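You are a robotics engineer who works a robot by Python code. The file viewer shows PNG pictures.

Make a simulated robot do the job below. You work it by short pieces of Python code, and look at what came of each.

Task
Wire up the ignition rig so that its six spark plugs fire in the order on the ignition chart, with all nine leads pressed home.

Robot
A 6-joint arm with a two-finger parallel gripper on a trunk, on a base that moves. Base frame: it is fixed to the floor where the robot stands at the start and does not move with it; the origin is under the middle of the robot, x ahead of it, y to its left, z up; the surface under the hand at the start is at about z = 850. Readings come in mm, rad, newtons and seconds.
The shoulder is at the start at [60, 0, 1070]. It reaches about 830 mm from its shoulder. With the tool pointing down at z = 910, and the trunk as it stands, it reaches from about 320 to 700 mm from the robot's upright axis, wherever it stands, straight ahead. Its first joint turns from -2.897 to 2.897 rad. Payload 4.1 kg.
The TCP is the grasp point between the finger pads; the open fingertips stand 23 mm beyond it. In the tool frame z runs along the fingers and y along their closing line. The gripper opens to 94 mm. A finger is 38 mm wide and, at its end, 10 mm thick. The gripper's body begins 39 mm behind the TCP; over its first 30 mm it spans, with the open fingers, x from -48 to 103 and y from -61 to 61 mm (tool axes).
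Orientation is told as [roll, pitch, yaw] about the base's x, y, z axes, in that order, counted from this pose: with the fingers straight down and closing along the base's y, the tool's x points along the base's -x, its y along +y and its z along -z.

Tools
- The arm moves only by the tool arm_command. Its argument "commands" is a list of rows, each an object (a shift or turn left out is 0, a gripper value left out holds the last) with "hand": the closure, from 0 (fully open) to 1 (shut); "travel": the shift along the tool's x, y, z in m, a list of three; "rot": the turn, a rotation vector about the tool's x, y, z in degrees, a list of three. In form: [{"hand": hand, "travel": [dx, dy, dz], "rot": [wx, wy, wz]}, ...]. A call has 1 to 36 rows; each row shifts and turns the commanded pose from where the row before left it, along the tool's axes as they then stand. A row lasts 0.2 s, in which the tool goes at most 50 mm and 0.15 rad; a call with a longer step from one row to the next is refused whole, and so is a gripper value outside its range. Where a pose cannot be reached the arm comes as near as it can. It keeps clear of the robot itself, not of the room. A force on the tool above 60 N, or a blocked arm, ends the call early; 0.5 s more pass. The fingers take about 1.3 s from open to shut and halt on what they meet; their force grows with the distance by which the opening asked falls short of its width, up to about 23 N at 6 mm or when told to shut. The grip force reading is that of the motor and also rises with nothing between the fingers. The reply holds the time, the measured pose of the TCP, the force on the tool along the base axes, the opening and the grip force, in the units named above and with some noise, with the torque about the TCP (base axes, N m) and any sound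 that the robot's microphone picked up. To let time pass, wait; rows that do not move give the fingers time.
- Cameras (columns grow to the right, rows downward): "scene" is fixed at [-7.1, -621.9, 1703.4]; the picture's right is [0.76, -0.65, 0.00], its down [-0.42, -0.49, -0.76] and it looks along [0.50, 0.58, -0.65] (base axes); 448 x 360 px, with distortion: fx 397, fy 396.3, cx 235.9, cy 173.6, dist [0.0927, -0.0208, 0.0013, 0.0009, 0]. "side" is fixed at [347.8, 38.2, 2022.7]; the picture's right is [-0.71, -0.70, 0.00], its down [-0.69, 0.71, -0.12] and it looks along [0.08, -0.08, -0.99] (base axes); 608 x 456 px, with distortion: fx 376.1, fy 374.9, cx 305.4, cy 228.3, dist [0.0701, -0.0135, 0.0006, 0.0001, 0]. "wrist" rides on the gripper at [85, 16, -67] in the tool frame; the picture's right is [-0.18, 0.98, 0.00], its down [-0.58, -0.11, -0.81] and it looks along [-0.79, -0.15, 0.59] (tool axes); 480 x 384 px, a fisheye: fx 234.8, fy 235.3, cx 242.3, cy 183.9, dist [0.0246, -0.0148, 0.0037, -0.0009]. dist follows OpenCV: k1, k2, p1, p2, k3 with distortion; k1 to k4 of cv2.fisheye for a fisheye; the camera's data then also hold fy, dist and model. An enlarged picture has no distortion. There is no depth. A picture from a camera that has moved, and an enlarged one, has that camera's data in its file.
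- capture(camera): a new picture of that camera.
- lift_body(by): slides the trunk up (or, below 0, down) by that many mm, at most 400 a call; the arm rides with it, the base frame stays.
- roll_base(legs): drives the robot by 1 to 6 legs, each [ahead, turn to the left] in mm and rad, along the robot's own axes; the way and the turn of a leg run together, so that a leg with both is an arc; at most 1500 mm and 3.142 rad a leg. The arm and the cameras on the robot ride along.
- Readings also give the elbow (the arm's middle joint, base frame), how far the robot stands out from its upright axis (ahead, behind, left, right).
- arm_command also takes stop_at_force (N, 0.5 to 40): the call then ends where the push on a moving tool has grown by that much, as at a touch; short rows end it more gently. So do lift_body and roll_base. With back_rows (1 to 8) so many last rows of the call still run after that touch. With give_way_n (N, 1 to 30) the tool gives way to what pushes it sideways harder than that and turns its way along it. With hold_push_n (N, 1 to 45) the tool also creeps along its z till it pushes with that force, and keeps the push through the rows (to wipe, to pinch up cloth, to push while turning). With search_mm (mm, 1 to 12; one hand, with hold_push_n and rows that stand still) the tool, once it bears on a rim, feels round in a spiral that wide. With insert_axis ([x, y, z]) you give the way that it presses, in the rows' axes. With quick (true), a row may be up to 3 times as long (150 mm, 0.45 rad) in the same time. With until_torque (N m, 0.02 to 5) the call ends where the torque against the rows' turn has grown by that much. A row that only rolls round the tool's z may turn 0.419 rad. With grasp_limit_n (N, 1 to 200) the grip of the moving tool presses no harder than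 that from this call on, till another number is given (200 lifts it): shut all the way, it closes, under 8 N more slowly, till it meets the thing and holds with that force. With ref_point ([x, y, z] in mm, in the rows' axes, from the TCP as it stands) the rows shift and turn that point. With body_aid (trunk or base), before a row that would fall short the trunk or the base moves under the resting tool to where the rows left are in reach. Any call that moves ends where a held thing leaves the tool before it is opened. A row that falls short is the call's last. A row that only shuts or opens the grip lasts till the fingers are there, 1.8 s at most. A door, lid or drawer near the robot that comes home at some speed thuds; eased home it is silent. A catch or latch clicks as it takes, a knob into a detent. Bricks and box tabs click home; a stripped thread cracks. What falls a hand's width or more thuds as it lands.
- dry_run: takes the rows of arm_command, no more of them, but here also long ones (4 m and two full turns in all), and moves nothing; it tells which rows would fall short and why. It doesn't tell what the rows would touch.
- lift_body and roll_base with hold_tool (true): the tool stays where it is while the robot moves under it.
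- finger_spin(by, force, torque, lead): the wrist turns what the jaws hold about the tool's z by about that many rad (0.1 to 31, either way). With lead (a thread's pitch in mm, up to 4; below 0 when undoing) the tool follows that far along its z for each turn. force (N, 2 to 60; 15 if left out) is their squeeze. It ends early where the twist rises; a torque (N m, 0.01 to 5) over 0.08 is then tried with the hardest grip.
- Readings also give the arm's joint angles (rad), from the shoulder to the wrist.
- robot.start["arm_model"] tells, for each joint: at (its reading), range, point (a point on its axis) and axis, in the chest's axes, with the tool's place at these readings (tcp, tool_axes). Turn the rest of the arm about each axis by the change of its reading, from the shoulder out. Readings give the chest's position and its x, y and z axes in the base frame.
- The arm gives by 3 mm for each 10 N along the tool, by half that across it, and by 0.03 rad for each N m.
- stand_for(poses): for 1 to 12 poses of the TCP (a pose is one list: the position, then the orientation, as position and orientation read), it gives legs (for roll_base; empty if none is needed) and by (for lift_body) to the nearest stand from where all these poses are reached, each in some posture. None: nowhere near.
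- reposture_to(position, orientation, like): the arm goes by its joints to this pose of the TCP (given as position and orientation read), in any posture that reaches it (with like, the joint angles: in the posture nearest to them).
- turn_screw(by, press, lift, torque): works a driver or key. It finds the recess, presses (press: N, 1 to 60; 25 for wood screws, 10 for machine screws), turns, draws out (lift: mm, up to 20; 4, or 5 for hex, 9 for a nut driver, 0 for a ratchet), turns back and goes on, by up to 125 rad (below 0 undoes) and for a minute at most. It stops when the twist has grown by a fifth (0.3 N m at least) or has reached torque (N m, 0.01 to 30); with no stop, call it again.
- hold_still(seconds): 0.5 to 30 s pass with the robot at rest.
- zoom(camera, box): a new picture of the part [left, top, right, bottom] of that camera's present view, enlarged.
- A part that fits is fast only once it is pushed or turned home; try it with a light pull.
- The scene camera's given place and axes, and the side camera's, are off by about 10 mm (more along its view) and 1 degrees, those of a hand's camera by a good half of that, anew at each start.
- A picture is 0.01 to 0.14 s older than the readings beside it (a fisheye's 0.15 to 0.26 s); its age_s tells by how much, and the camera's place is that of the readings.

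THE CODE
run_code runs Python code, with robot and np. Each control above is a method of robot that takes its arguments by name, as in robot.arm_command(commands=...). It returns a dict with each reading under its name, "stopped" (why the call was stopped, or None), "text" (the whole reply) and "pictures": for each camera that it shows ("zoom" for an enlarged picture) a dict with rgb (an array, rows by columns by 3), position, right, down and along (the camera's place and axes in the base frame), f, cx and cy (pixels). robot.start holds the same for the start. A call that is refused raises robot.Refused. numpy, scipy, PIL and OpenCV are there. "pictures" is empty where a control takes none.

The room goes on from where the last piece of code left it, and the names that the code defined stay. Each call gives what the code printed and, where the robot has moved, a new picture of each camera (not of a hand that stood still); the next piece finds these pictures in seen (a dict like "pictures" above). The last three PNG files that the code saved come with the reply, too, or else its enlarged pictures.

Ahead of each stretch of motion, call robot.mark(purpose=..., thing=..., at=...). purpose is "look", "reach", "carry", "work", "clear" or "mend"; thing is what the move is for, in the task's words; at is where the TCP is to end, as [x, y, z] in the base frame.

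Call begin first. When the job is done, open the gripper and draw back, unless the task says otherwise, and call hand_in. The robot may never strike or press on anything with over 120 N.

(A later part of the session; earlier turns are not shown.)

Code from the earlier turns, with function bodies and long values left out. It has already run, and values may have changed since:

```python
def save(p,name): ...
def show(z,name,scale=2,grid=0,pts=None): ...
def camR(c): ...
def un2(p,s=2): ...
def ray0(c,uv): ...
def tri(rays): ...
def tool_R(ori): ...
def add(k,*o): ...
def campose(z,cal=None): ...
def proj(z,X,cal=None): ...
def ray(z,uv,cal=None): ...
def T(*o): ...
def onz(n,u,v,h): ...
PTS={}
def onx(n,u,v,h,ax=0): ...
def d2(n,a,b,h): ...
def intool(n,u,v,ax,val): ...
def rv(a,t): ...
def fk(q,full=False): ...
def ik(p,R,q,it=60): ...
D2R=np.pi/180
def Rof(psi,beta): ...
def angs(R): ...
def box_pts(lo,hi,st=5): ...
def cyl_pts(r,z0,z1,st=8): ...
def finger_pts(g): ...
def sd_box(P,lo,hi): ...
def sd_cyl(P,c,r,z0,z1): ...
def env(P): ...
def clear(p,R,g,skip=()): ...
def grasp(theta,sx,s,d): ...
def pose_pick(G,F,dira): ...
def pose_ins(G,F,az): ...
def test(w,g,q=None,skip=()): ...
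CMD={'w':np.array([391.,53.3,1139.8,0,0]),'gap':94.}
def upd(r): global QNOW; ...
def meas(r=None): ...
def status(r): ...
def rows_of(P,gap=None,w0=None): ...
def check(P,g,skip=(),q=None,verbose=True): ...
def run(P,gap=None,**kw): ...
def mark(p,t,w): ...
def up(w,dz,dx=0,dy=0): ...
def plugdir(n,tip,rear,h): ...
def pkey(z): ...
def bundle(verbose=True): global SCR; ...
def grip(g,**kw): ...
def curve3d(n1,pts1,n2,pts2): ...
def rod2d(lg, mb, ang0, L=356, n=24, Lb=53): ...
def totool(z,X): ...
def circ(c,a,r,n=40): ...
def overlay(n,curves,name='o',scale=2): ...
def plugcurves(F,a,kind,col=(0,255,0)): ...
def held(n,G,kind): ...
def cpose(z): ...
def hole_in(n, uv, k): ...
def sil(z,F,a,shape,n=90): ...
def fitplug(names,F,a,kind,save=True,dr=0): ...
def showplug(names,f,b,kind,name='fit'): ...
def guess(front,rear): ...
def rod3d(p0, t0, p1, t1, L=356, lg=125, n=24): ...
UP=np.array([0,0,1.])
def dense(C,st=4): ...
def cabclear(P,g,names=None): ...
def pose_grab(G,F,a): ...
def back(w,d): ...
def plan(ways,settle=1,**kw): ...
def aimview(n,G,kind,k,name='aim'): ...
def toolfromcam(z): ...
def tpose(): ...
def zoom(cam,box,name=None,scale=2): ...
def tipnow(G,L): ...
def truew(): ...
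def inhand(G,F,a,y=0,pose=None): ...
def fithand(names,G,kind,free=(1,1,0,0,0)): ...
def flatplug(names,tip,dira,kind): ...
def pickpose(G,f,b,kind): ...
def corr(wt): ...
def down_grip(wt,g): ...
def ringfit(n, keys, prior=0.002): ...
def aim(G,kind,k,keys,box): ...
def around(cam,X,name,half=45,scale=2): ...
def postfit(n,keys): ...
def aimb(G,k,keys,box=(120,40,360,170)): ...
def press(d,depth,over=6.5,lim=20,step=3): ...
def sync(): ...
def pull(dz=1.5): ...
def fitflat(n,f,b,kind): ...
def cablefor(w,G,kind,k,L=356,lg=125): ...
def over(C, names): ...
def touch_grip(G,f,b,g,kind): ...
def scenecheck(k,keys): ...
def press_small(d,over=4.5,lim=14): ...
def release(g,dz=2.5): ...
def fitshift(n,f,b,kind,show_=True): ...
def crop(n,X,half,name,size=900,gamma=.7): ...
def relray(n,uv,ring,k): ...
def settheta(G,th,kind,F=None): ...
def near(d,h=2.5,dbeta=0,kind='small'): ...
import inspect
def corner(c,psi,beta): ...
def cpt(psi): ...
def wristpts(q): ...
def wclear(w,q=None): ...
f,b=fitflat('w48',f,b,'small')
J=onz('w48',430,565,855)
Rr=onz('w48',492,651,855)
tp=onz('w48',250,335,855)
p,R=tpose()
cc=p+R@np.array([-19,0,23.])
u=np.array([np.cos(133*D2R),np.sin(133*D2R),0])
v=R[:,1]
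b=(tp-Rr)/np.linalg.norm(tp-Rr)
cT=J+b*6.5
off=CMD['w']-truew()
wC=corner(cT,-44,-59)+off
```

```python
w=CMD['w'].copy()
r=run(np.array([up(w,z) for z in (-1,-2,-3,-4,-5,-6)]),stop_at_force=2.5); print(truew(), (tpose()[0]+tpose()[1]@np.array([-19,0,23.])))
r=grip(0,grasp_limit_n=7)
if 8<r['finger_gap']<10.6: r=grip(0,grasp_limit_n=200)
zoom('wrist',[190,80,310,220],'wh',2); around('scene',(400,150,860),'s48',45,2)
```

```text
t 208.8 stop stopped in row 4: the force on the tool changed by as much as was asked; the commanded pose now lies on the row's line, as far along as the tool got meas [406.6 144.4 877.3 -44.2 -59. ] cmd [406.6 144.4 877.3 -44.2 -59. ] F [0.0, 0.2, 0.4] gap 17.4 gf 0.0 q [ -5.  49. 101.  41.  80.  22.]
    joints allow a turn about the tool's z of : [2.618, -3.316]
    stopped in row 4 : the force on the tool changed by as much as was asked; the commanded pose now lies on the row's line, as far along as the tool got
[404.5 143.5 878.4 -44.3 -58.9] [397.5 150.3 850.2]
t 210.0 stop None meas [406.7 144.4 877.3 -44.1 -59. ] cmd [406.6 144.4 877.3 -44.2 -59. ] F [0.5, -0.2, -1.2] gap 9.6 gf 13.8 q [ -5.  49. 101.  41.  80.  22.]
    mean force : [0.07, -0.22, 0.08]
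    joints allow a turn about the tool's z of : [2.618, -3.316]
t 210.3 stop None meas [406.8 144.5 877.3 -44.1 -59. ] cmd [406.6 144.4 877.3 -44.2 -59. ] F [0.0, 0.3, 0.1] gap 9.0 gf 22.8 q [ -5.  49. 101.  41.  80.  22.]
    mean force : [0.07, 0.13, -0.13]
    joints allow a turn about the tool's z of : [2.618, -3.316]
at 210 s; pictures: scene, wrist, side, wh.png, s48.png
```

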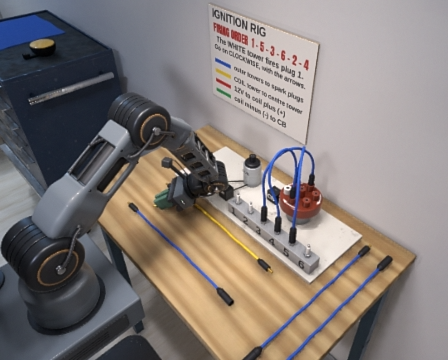

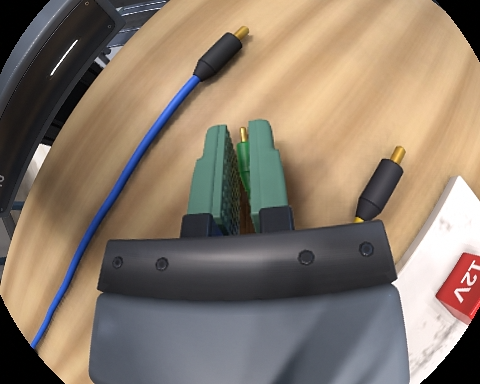

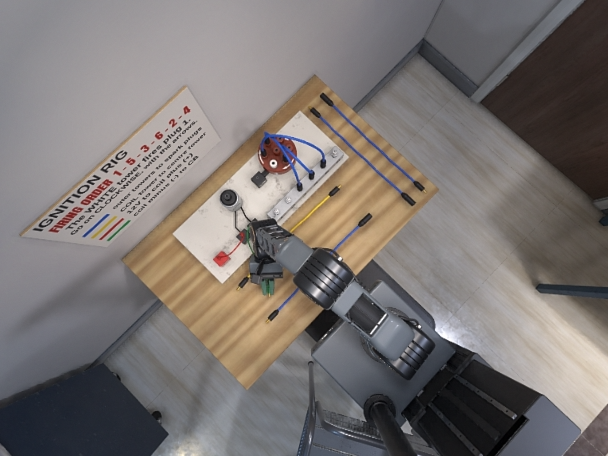

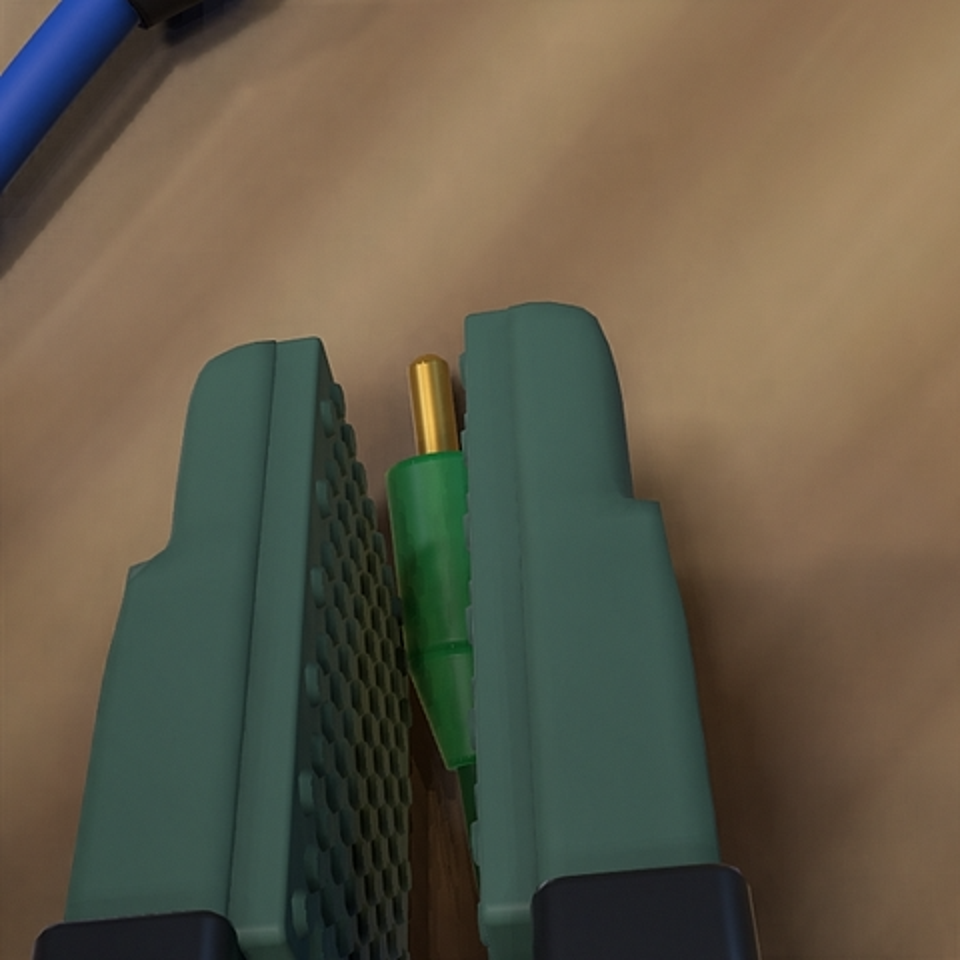

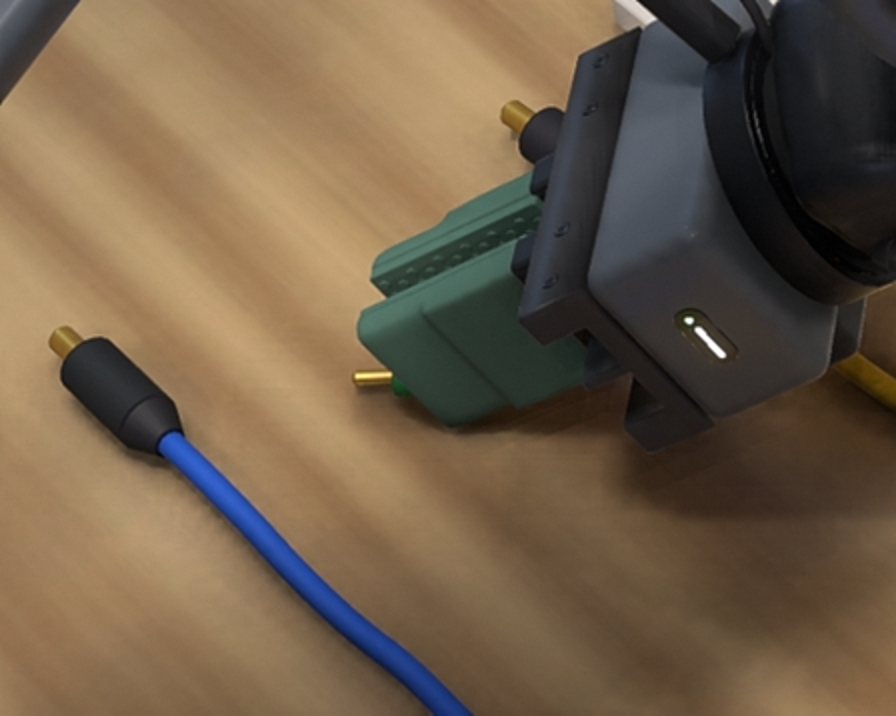

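```python
G=grasp(31,1,13.7,5.9); G['F'][1]=-.3
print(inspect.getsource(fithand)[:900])
G=fithand(['wh'],G,'small'); overlay('wh',held('wh',G,'small'),'o1')
sync(); w0=CMD['w'].copy()
for az in (151,153,155,157):
    w=pose_ins(G,PTS['CB'],az); print(az,test(w,19,np.radians([-10,35,80,-25,40,50]),skip=('CB',)))
wi=pose_ins(G,PTS['CB']+UP*(10.7+7),154); print(wi)
ways=[up(w0,35,-3),np.array([425,90,990,-40,-35]),np.array([470,10,1035,-34,-8]),np.array([560,-42,1040,-28,15]),np.array([630,-56,1005,-26,29]),up(wi,22),wi]
P=plan(ways); c=check(P,9); cabclear(P,9); print(P.round())
print([int(np.linalg.norm(x[:3]+Rof(*x[3:])@(G['F']-28*G['a'])-(PTS['MI']+UP*28))) for x in P])
```

```text
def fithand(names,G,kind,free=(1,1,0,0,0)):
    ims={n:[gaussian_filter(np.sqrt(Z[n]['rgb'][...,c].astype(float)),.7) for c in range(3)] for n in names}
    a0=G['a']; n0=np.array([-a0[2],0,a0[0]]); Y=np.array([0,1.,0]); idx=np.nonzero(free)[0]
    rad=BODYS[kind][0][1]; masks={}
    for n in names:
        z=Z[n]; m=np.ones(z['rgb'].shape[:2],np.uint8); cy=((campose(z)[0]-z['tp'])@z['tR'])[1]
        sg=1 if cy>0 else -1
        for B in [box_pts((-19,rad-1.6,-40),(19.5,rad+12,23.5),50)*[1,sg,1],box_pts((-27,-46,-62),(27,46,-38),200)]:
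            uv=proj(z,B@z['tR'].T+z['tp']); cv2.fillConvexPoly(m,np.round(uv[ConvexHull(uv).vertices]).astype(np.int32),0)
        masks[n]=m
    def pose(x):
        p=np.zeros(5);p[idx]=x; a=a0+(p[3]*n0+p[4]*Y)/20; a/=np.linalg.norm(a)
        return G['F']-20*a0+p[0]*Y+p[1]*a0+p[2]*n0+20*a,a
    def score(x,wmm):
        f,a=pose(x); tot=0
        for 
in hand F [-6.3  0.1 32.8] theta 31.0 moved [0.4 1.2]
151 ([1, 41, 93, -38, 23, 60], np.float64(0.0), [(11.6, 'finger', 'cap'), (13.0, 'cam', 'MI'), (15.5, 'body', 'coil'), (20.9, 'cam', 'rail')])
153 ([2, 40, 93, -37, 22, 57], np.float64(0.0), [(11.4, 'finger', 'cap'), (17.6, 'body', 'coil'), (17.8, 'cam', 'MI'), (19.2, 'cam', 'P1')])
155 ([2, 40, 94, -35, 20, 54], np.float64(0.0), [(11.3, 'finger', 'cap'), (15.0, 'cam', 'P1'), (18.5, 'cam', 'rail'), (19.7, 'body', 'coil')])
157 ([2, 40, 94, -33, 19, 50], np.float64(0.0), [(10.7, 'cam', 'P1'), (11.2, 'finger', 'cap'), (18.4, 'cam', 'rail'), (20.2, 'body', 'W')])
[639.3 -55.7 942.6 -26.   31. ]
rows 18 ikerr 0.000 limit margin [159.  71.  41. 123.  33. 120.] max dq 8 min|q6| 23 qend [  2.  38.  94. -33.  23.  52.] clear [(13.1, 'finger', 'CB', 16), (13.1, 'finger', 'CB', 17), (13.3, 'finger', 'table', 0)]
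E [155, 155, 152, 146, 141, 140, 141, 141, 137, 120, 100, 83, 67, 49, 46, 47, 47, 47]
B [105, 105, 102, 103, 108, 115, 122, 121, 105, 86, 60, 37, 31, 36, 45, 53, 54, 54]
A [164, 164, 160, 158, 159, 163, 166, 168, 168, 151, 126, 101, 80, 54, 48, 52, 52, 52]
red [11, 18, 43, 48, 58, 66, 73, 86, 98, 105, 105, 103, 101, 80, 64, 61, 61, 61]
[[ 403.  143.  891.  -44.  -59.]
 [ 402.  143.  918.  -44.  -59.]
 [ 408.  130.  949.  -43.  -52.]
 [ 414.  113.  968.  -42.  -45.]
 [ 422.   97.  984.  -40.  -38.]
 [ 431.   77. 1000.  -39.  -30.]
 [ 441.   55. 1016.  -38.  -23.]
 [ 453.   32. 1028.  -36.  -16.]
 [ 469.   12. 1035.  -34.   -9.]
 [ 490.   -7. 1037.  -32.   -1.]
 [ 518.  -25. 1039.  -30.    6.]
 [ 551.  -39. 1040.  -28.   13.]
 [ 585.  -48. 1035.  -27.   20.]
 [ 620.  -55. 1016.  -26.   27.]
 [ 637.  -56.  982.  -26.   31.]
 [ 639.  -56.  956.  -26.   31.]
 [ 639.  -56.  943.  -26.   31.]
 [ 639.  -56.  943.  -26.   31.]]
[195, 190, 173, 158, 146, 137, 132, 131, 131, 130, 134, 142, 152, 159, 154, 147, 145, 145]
at 210 s; pictures: o1.png
```

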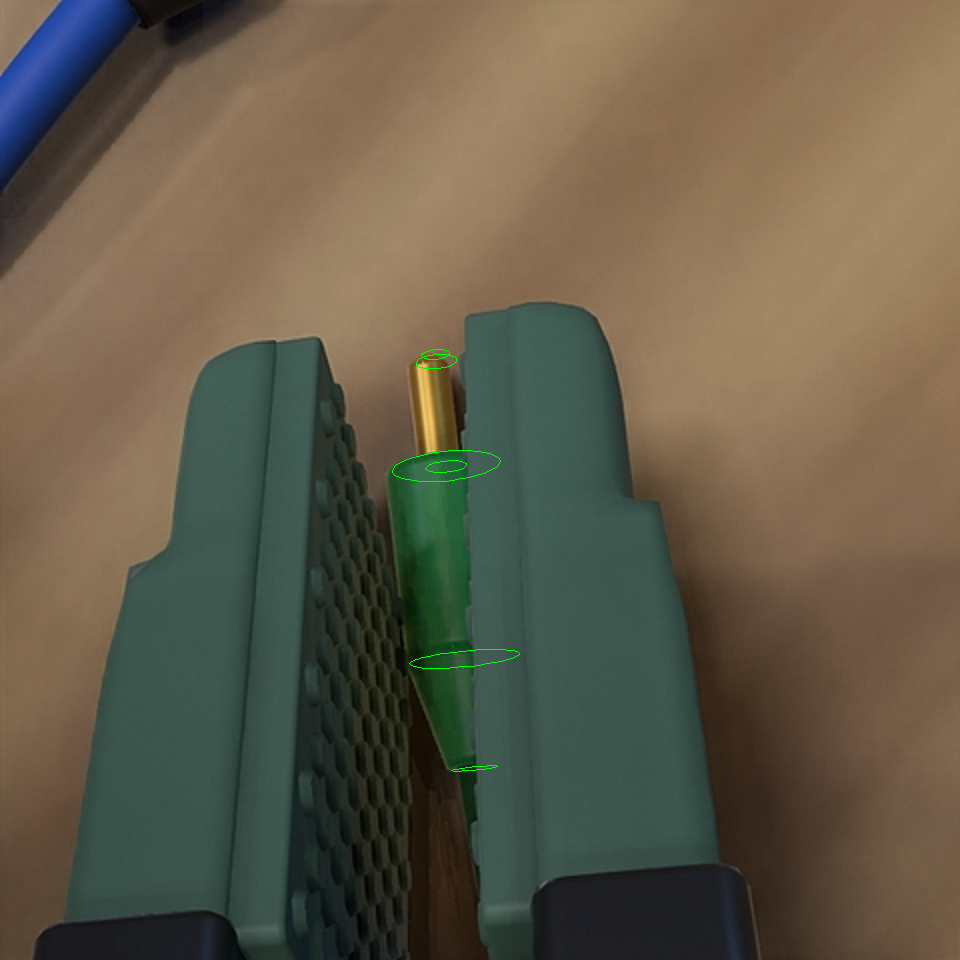

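```python
G['F']=G['F']-.2*G['a']; G['F'][1]=-.3
mark('carry','green lead, plug to CB',wi)
r=run(P[:14])
around('scene',(620,0,970),'s50',140,2); around('side',(620,10,970),'d50',140,1.6)
```

```text
t 213.7 stop None meas [ 621.7  -52.4 1015.8  -26.    26.8] cmd [ 619.7  -54.9 1016.4  -26.2   27. ] F [-1.1, 0.3, -0.4] gap 9.1 gf 23.3 q [  2.  30.  92. -18.  34.  37.]
    joints allow a turn about the tool's z of : [2.269, -3.665]
at 214 s; pictures: scene, wrist, side, s50.png, d50.png
```

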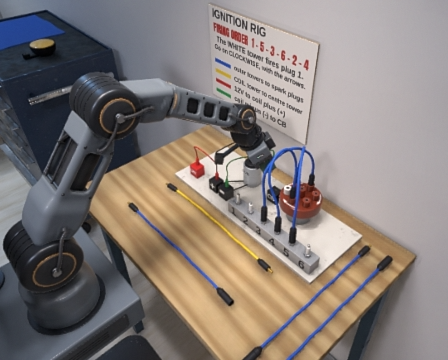

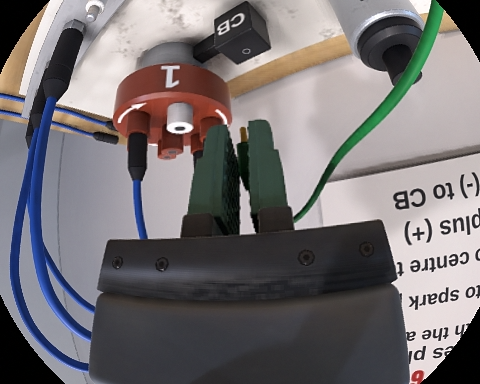

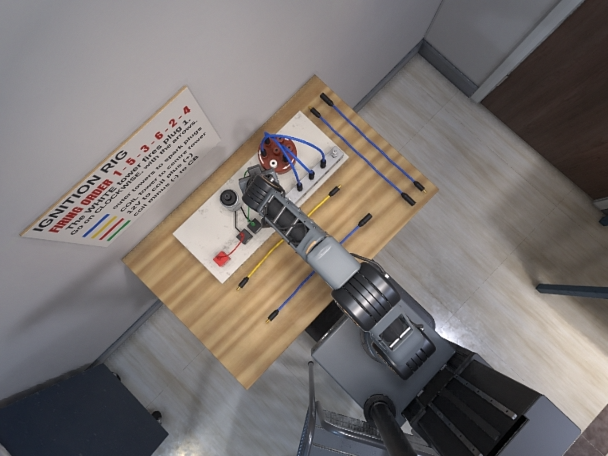

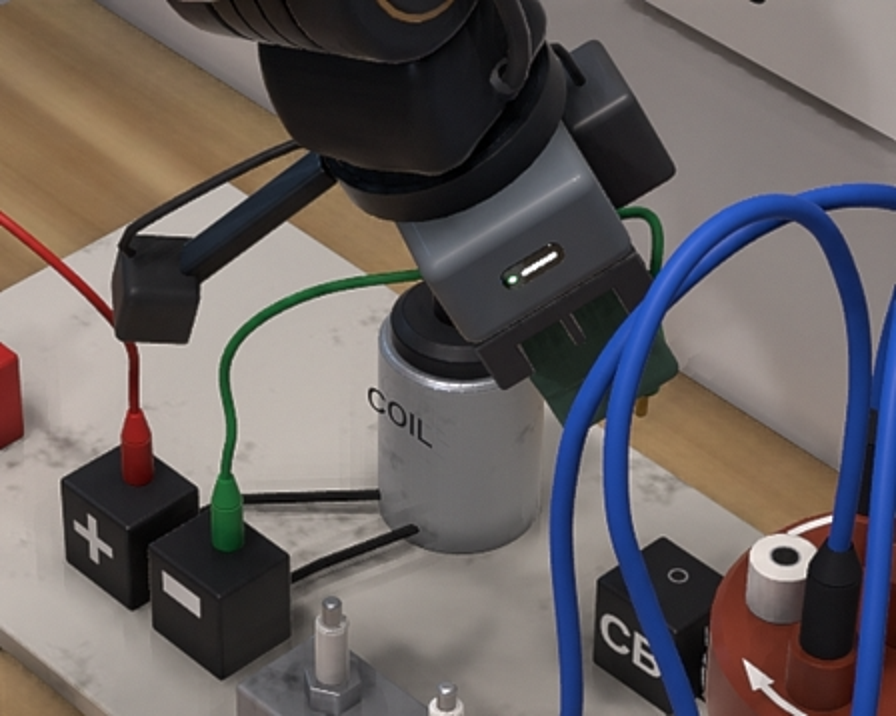

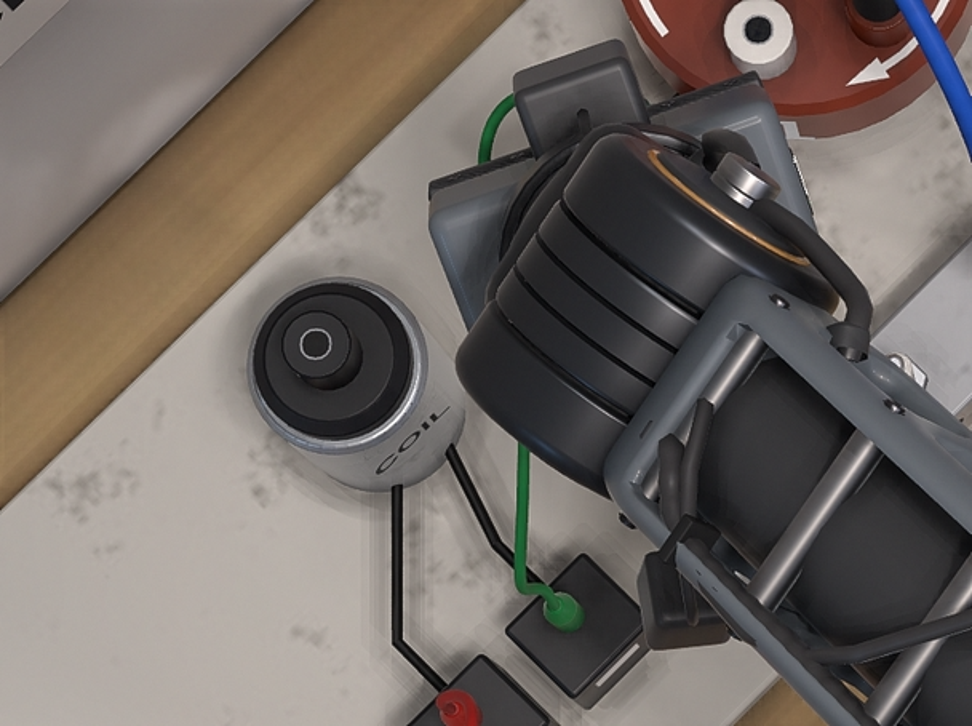

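```python
P=plan([np.array([637,-56,982,-26,31]),wi],vmax=30); c=check(P,9)
r=run(P)
d=aim(G,'small','CB',[],[195,70,285,155])
around('scene',PTS['CB']+[0,0,4],'s46',20,0); crop('s46',PTS['CB']+[0,0,8],22,'k4'); around('scene',(610,-10,950),'s50',110,2)
```

```text
rows 6 ikerr 0.000 limit margin [162.  80.  53. 131.  83. 120.] max dq 4 min|q6| 23 qend [  2.  38.  94. -33.  23.  52.] clear [(13.1, 'finger', 'CB', 4), (13.1, 'finger', 'CB', 5), (15.6, 'finger', 'cap', 3)]
t 215.2 stop None meas [642.1 -55.9 941.9 -25.9  30.9] cmd [639.3 -55.7 942.6 -26.   31. ] F [0.2, -0.4, 0.5] gap 9.1 gf 23.0 q [  2.  39.  93. -32.  23.  51.]
    joints allow a turn about the tool's z of : [2.094, -3.84]
ring shift [-0.4 -0.5 -0.2] [1.5]
offset [-1.8  1.  -5.8] tilt [0.1 0.2]
at 215 s; pictures: scene, wrist, side, aim.png, k4.png, s50.png
```

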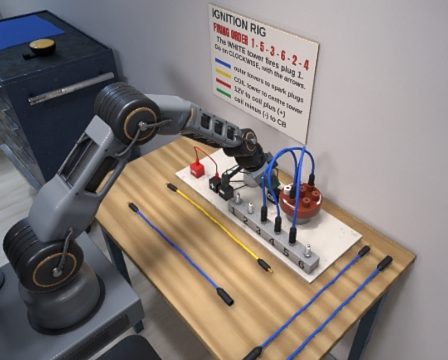

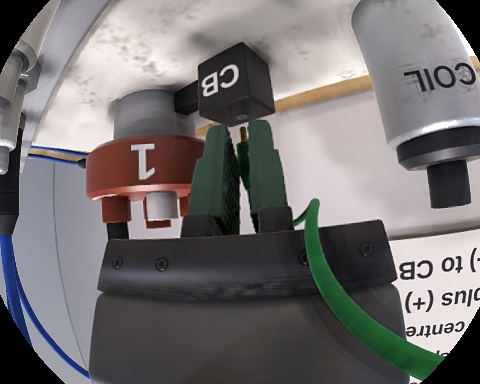

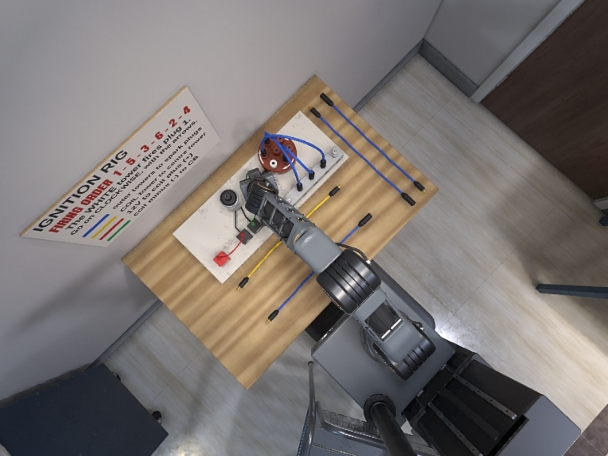

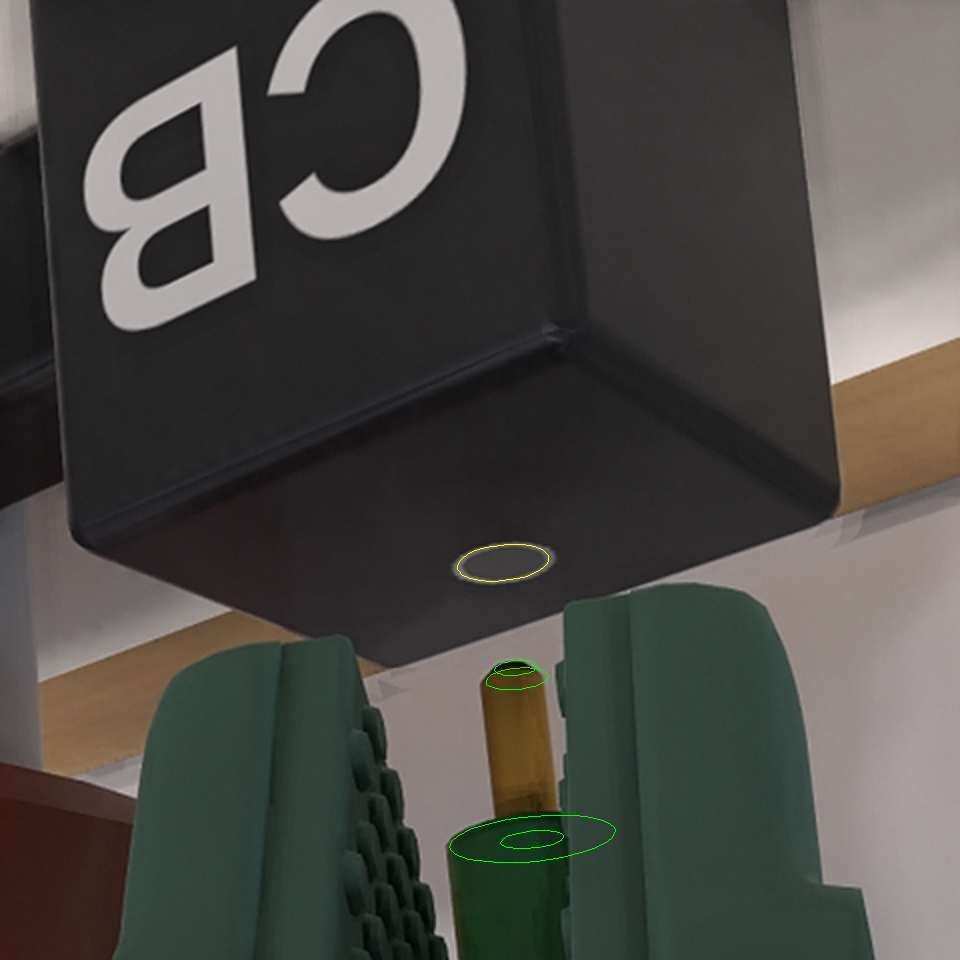

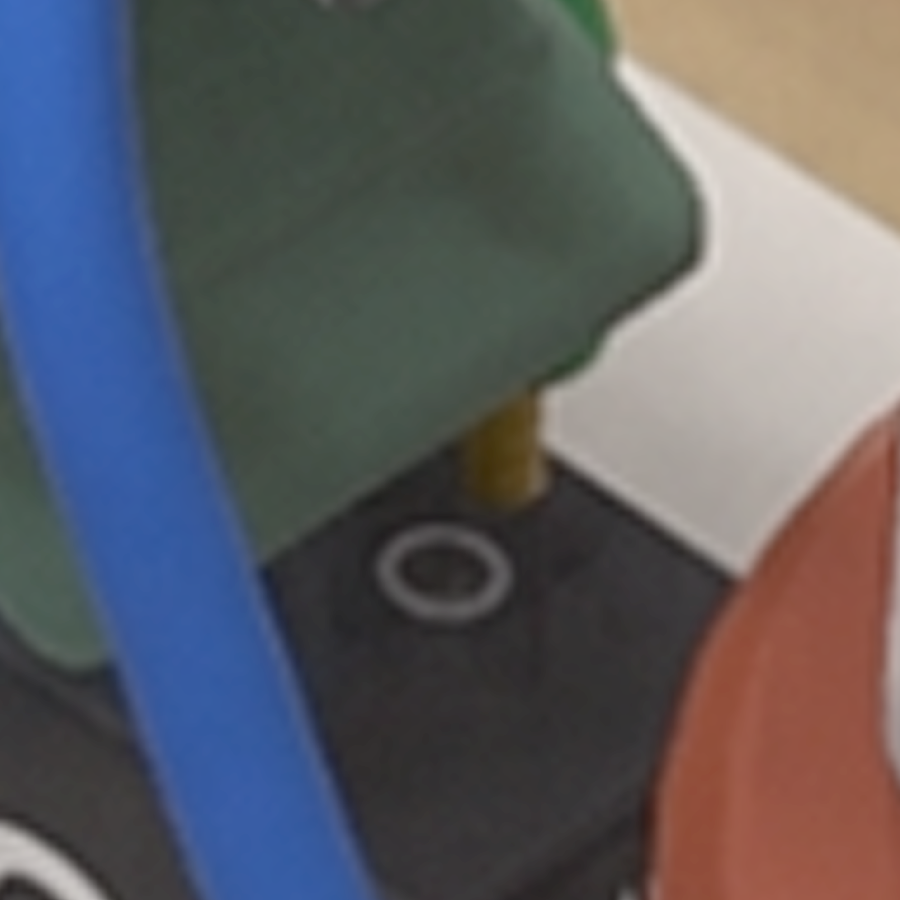

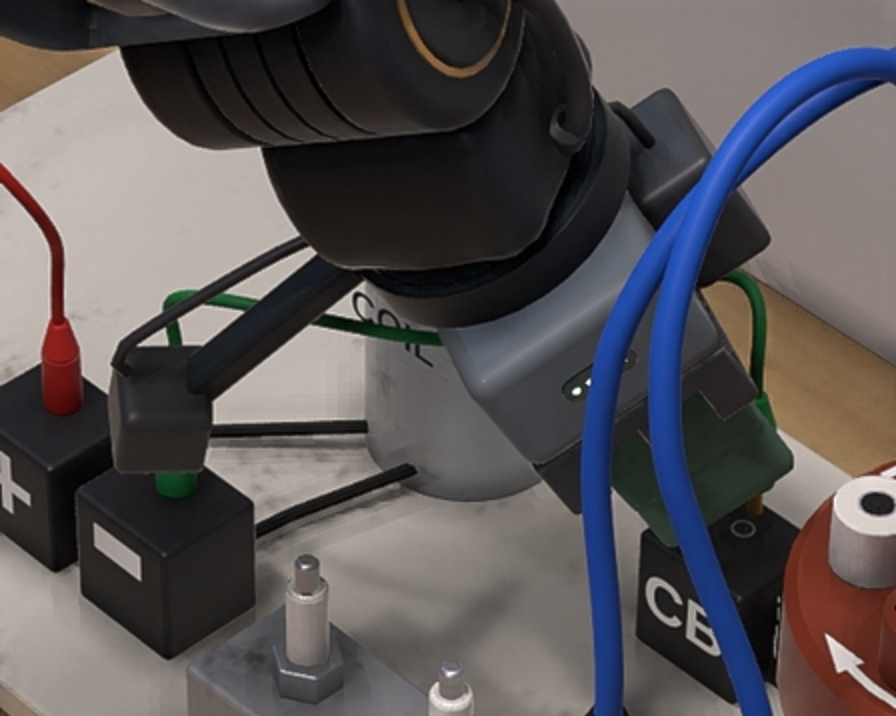

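```python
x,e=tri([relray('k4',(507,490),(445,573),'CB'),relray('wa',(512,667),(503,563),'CB')]); d2=PTS['CB']-x; print(d2,e,d)
mark('work','green lead, press into CB',up(CMD['w'],-17))
near(d2,2.2)
d=aim(G,'small','CB',[],[195,70,285,155])
around('scene',PTS['CB']+[0,0,4],'s46',20,0); crop('s46',PTS['CB']+[0,0,8],22,'k4')
```

```text
[-2.3  1.6 -5.4] [np.float64(0.13270052723737105), np.float64(0.13270052723740577)] [-1.8  1.  -5.8]
t 216.1 stop None meas [639.5 -53.6 937.1 -26.   30.8] cmd [637.  -54.  939.5 -26.   31. ] F [0.3, 1.0, 0.6] gap 9.1 gf 22.7 q [  2.  39.  94. -34.  23.  53.]
    mean force : [-0.06, 0.03, -0.01]
    joints allow a turn about the tool's z of : [2.094, -3.84]
ring shift [ 0.7 -0.6 -0.9] [1.]
offset [ 2.1 -1.1 -2.1] tilt [-0.2  0.1]
at 216 s; pictures: scene, wrist, side, aim.png, k4.png
```

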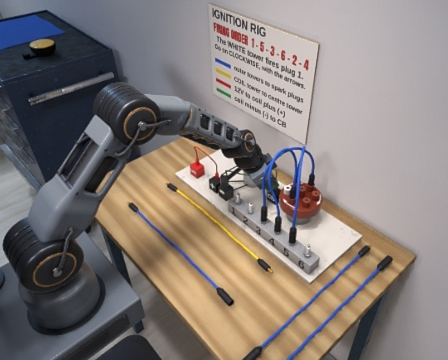

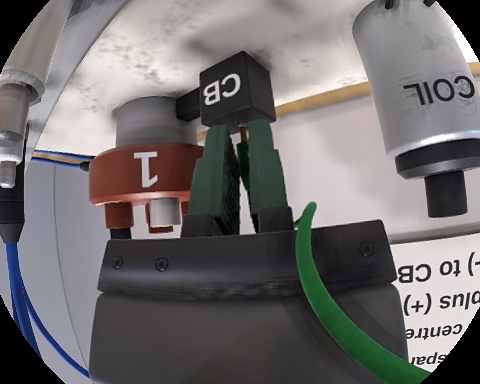

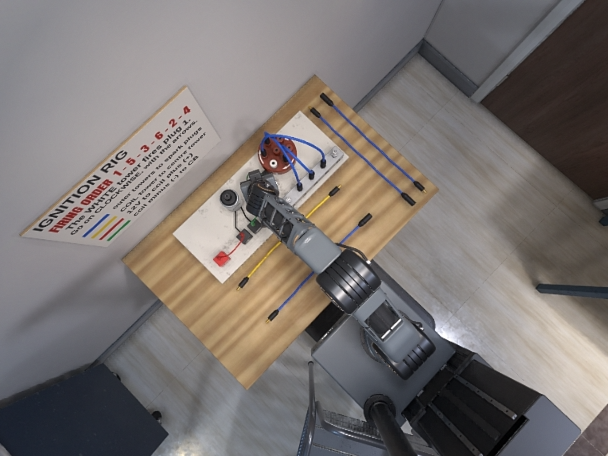

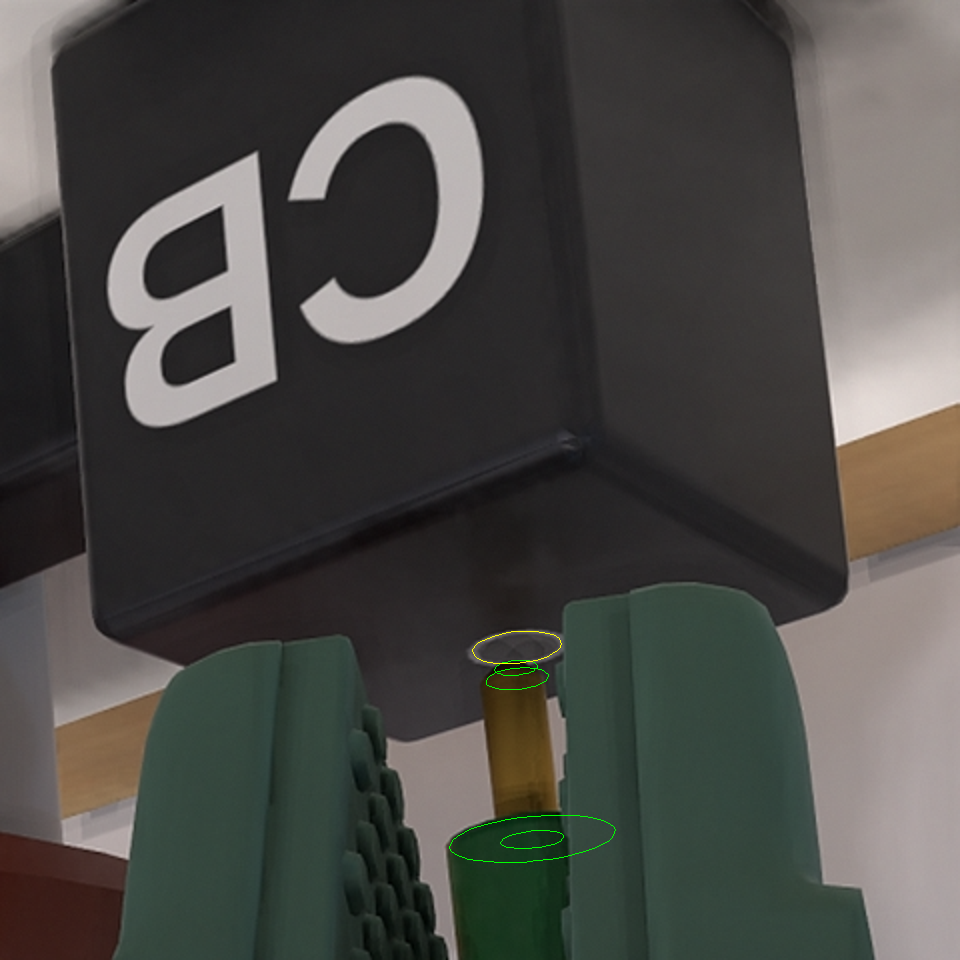

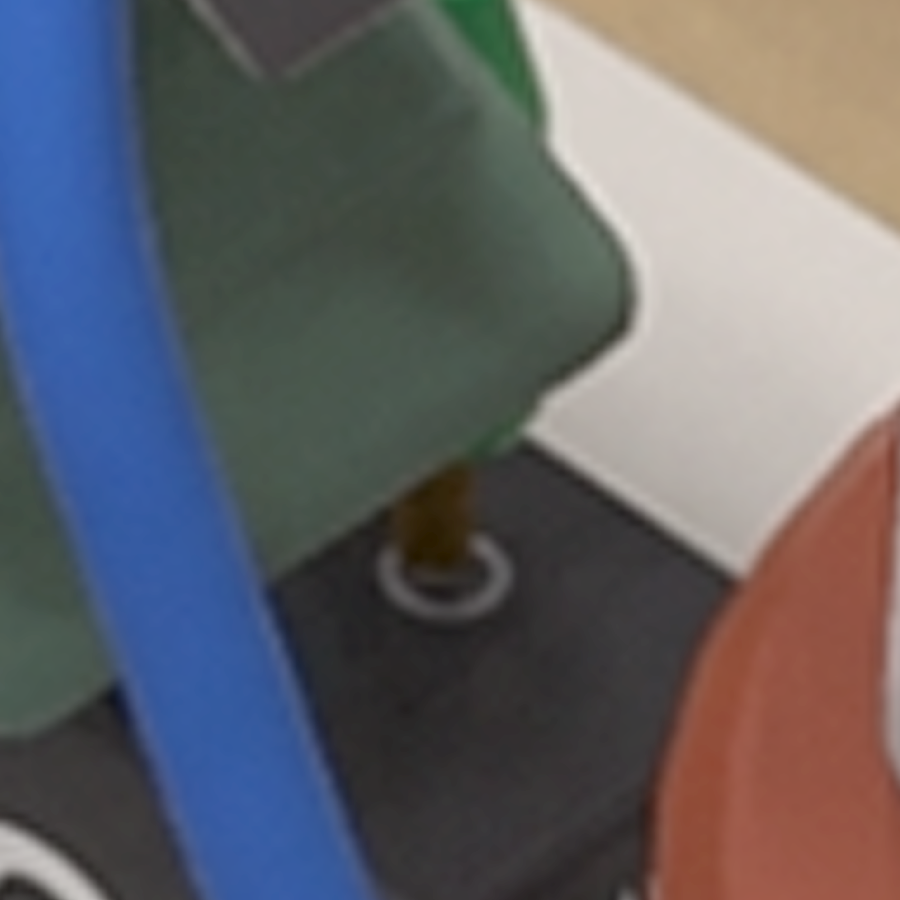

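```python
x,e=tri([relray('k4',(437,556),(445,573),'CB'),relray('wa',(512,667),(517,648),'CB')]); d=PTS['CB']-x; print(d,e)
if np.hypot(d[0],d[1])<1.2:
    r=press_small(d*[.8,.8,1],over=4)
    zoom('wrist',[195,80,285,165],'wa',2); around('scene',PTS['CB']+[0,0,4],'s46',20,0); crop('s46',PTS['CB']+[0,0,8],22,'k4')
```

```text
[ 0.7 -0.  -1.4] [np.float64(0.08141261567875878), np.float64(0.08141261567896274)]
t 218.7 stop None meas [639.5 -53.7 928.3 -26.   31.3] cmd [637.6 -54.  923.3 -26.   31. ] F [-1.6, -1.2, 11.6] gap 9.1 gf 23.0 q [  2.  40.  94. -36.  21.  56.]
    mean force : [-1.36, -0.49, 12.03]
    joints allow a turn about the tool's z of : [1.92, -4.014]
went 9.7 of 12.1
at 219 s; pictures: scene, wrist, side, wa.png, k4.png
```

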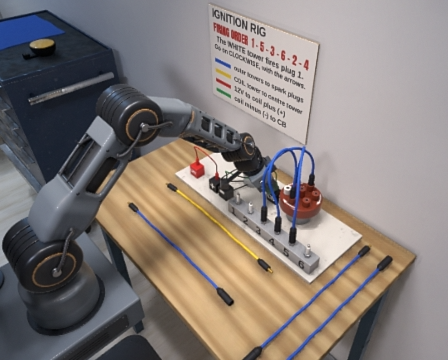

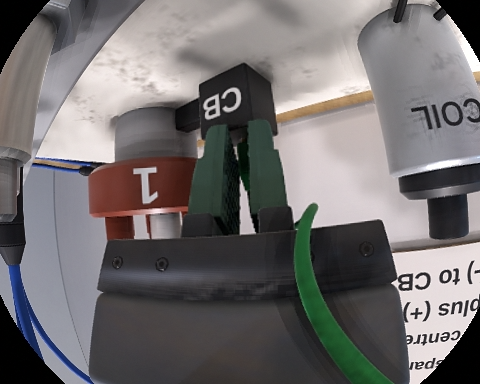

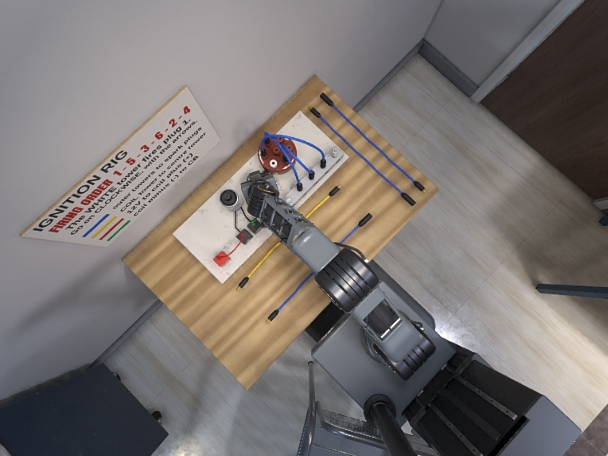

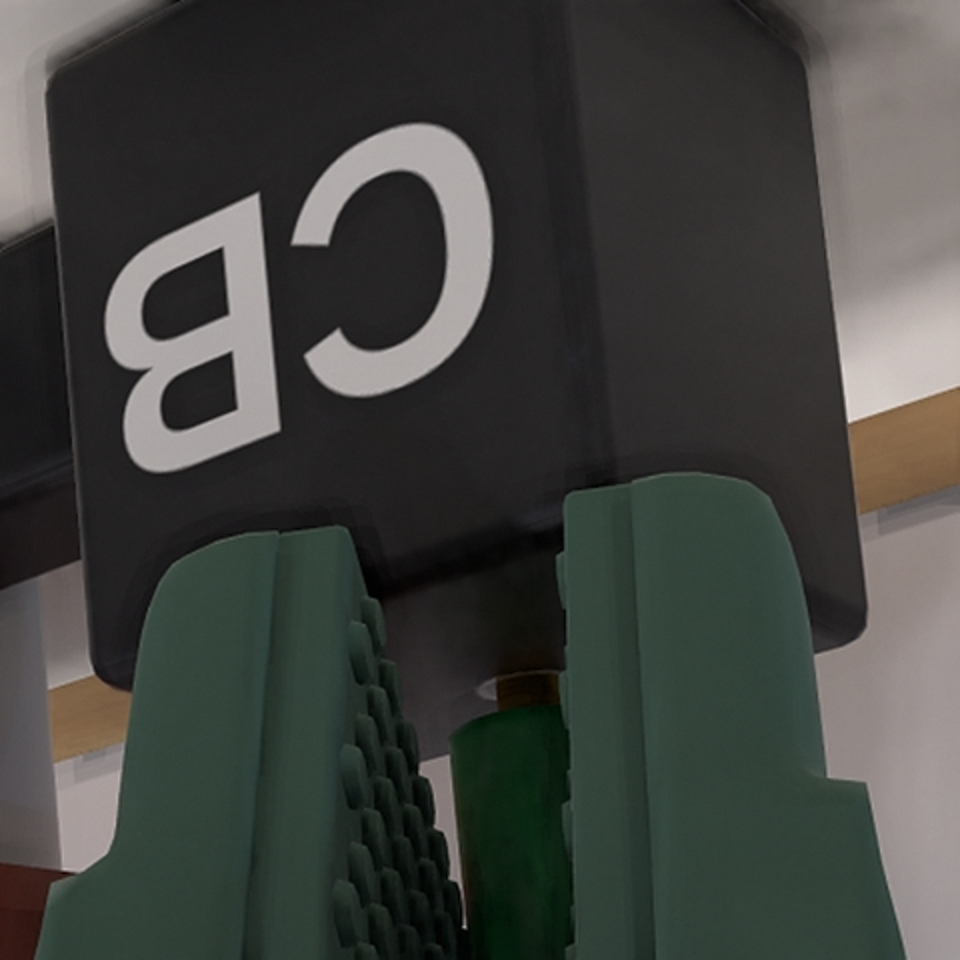

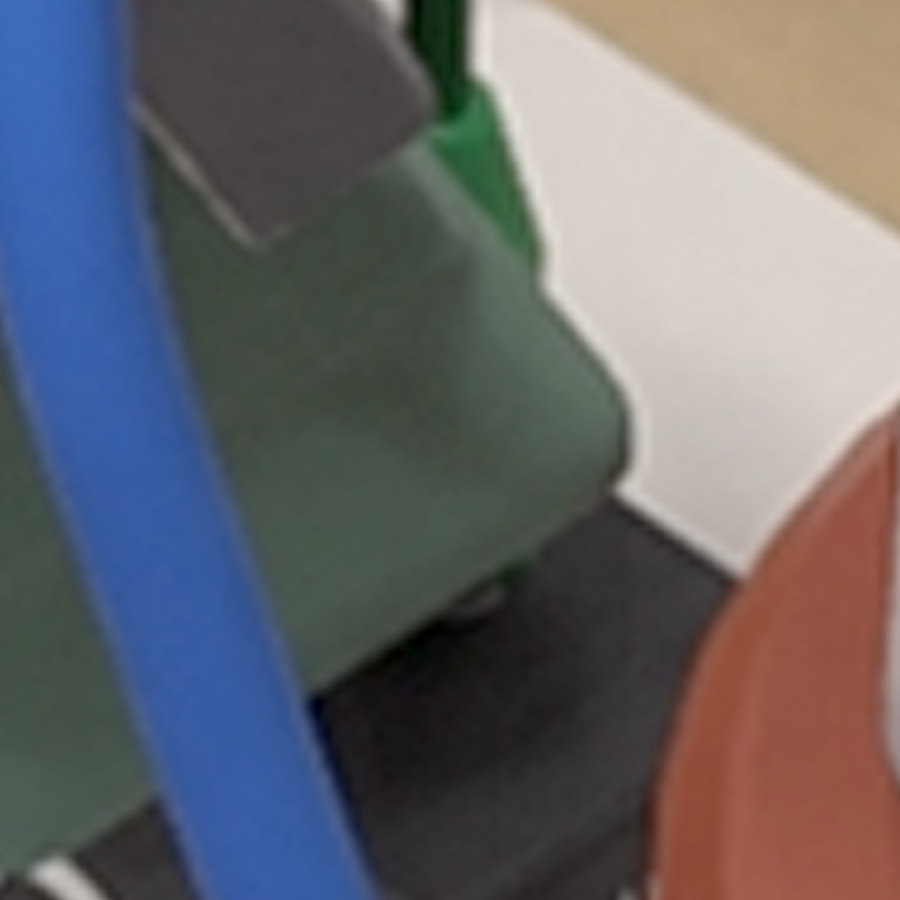

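```python
mark('mend','green lead, CB plug: grip higher',up(CMD['w'],10))
release(15,4.6)
Fn=tpose()[0]+tpose()[1]@G['F']; print('face',Fn)
G2=grasp(27,1,19,11.5); G2['F'][1]=-.3
wn=pose_ins(G2,np.array([Fn[0],Fn[1],902.5]),154); print(wn,CMD['w'],test(up(wn,-2.5),9))
r=run(plan([wn],vmax=8,wmax=3))
zoom('wrist',[195,80,285,165],'wa',2); around('scene',PTS['CB']+[0,0,4],'s46',20,0); crop('s46',PTS['CB']+[0,0,12],25,'k4')
```

```text
t 219.1 stop None meas [639.6 -53.7 928.4 -25.9  31.3] cmd [637.6 -54.  927.9 -26.   31. ] F [0.2, -0.9, 3.8] gap 9.1 gf 23.3 q [  2.  40.  94. -36.  21.  55.]
    joints allow a turn about the tool's z of : [2.094, -3.84]
t 219.9 stop None meas [639.4 -54.3 928.2 -25.9  30.7] cmd [637.6 -54.  927.9 -26.   31. ] F [-0.8, -2.1, 4.6] gap 14.8 gf 0.1 q [  2.  40.  93. -34.  22.  54.]
    mean force : [-0.91, -1.65, 3.99]
    joints allow a turn about the tool's z of : [2.094, -3.84]
face [658.1 -65.1 902.5]
[644.  -57.9 933.4 -26.   27. ] [638.3 -55.2 927.2 -26.   30.8] ([3, 41, 89, -24, 26, 43], np.float64(0.0), [(1.7, 'finger', 'CB'), (13.9, 'finger', 'cap'), (17.2, 'cam', 'P1'), (20.3, 'body', 'coil')])
t 221.1 stop None meas [646.  -56.1 932.1 -26.   26.9] cmd [644.  -57.9 933.4 -26.   27. ] F [0.1, -0.2, -0.1] gap 15.3 gf 0.1 q [  3.  41.  89. -23.  27.  42.]
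    joints allow a turn about the tool's z of : [2.269, -3.665]
at 221 s; pictures: scene, wrist, side, wa.png, k4.png
```

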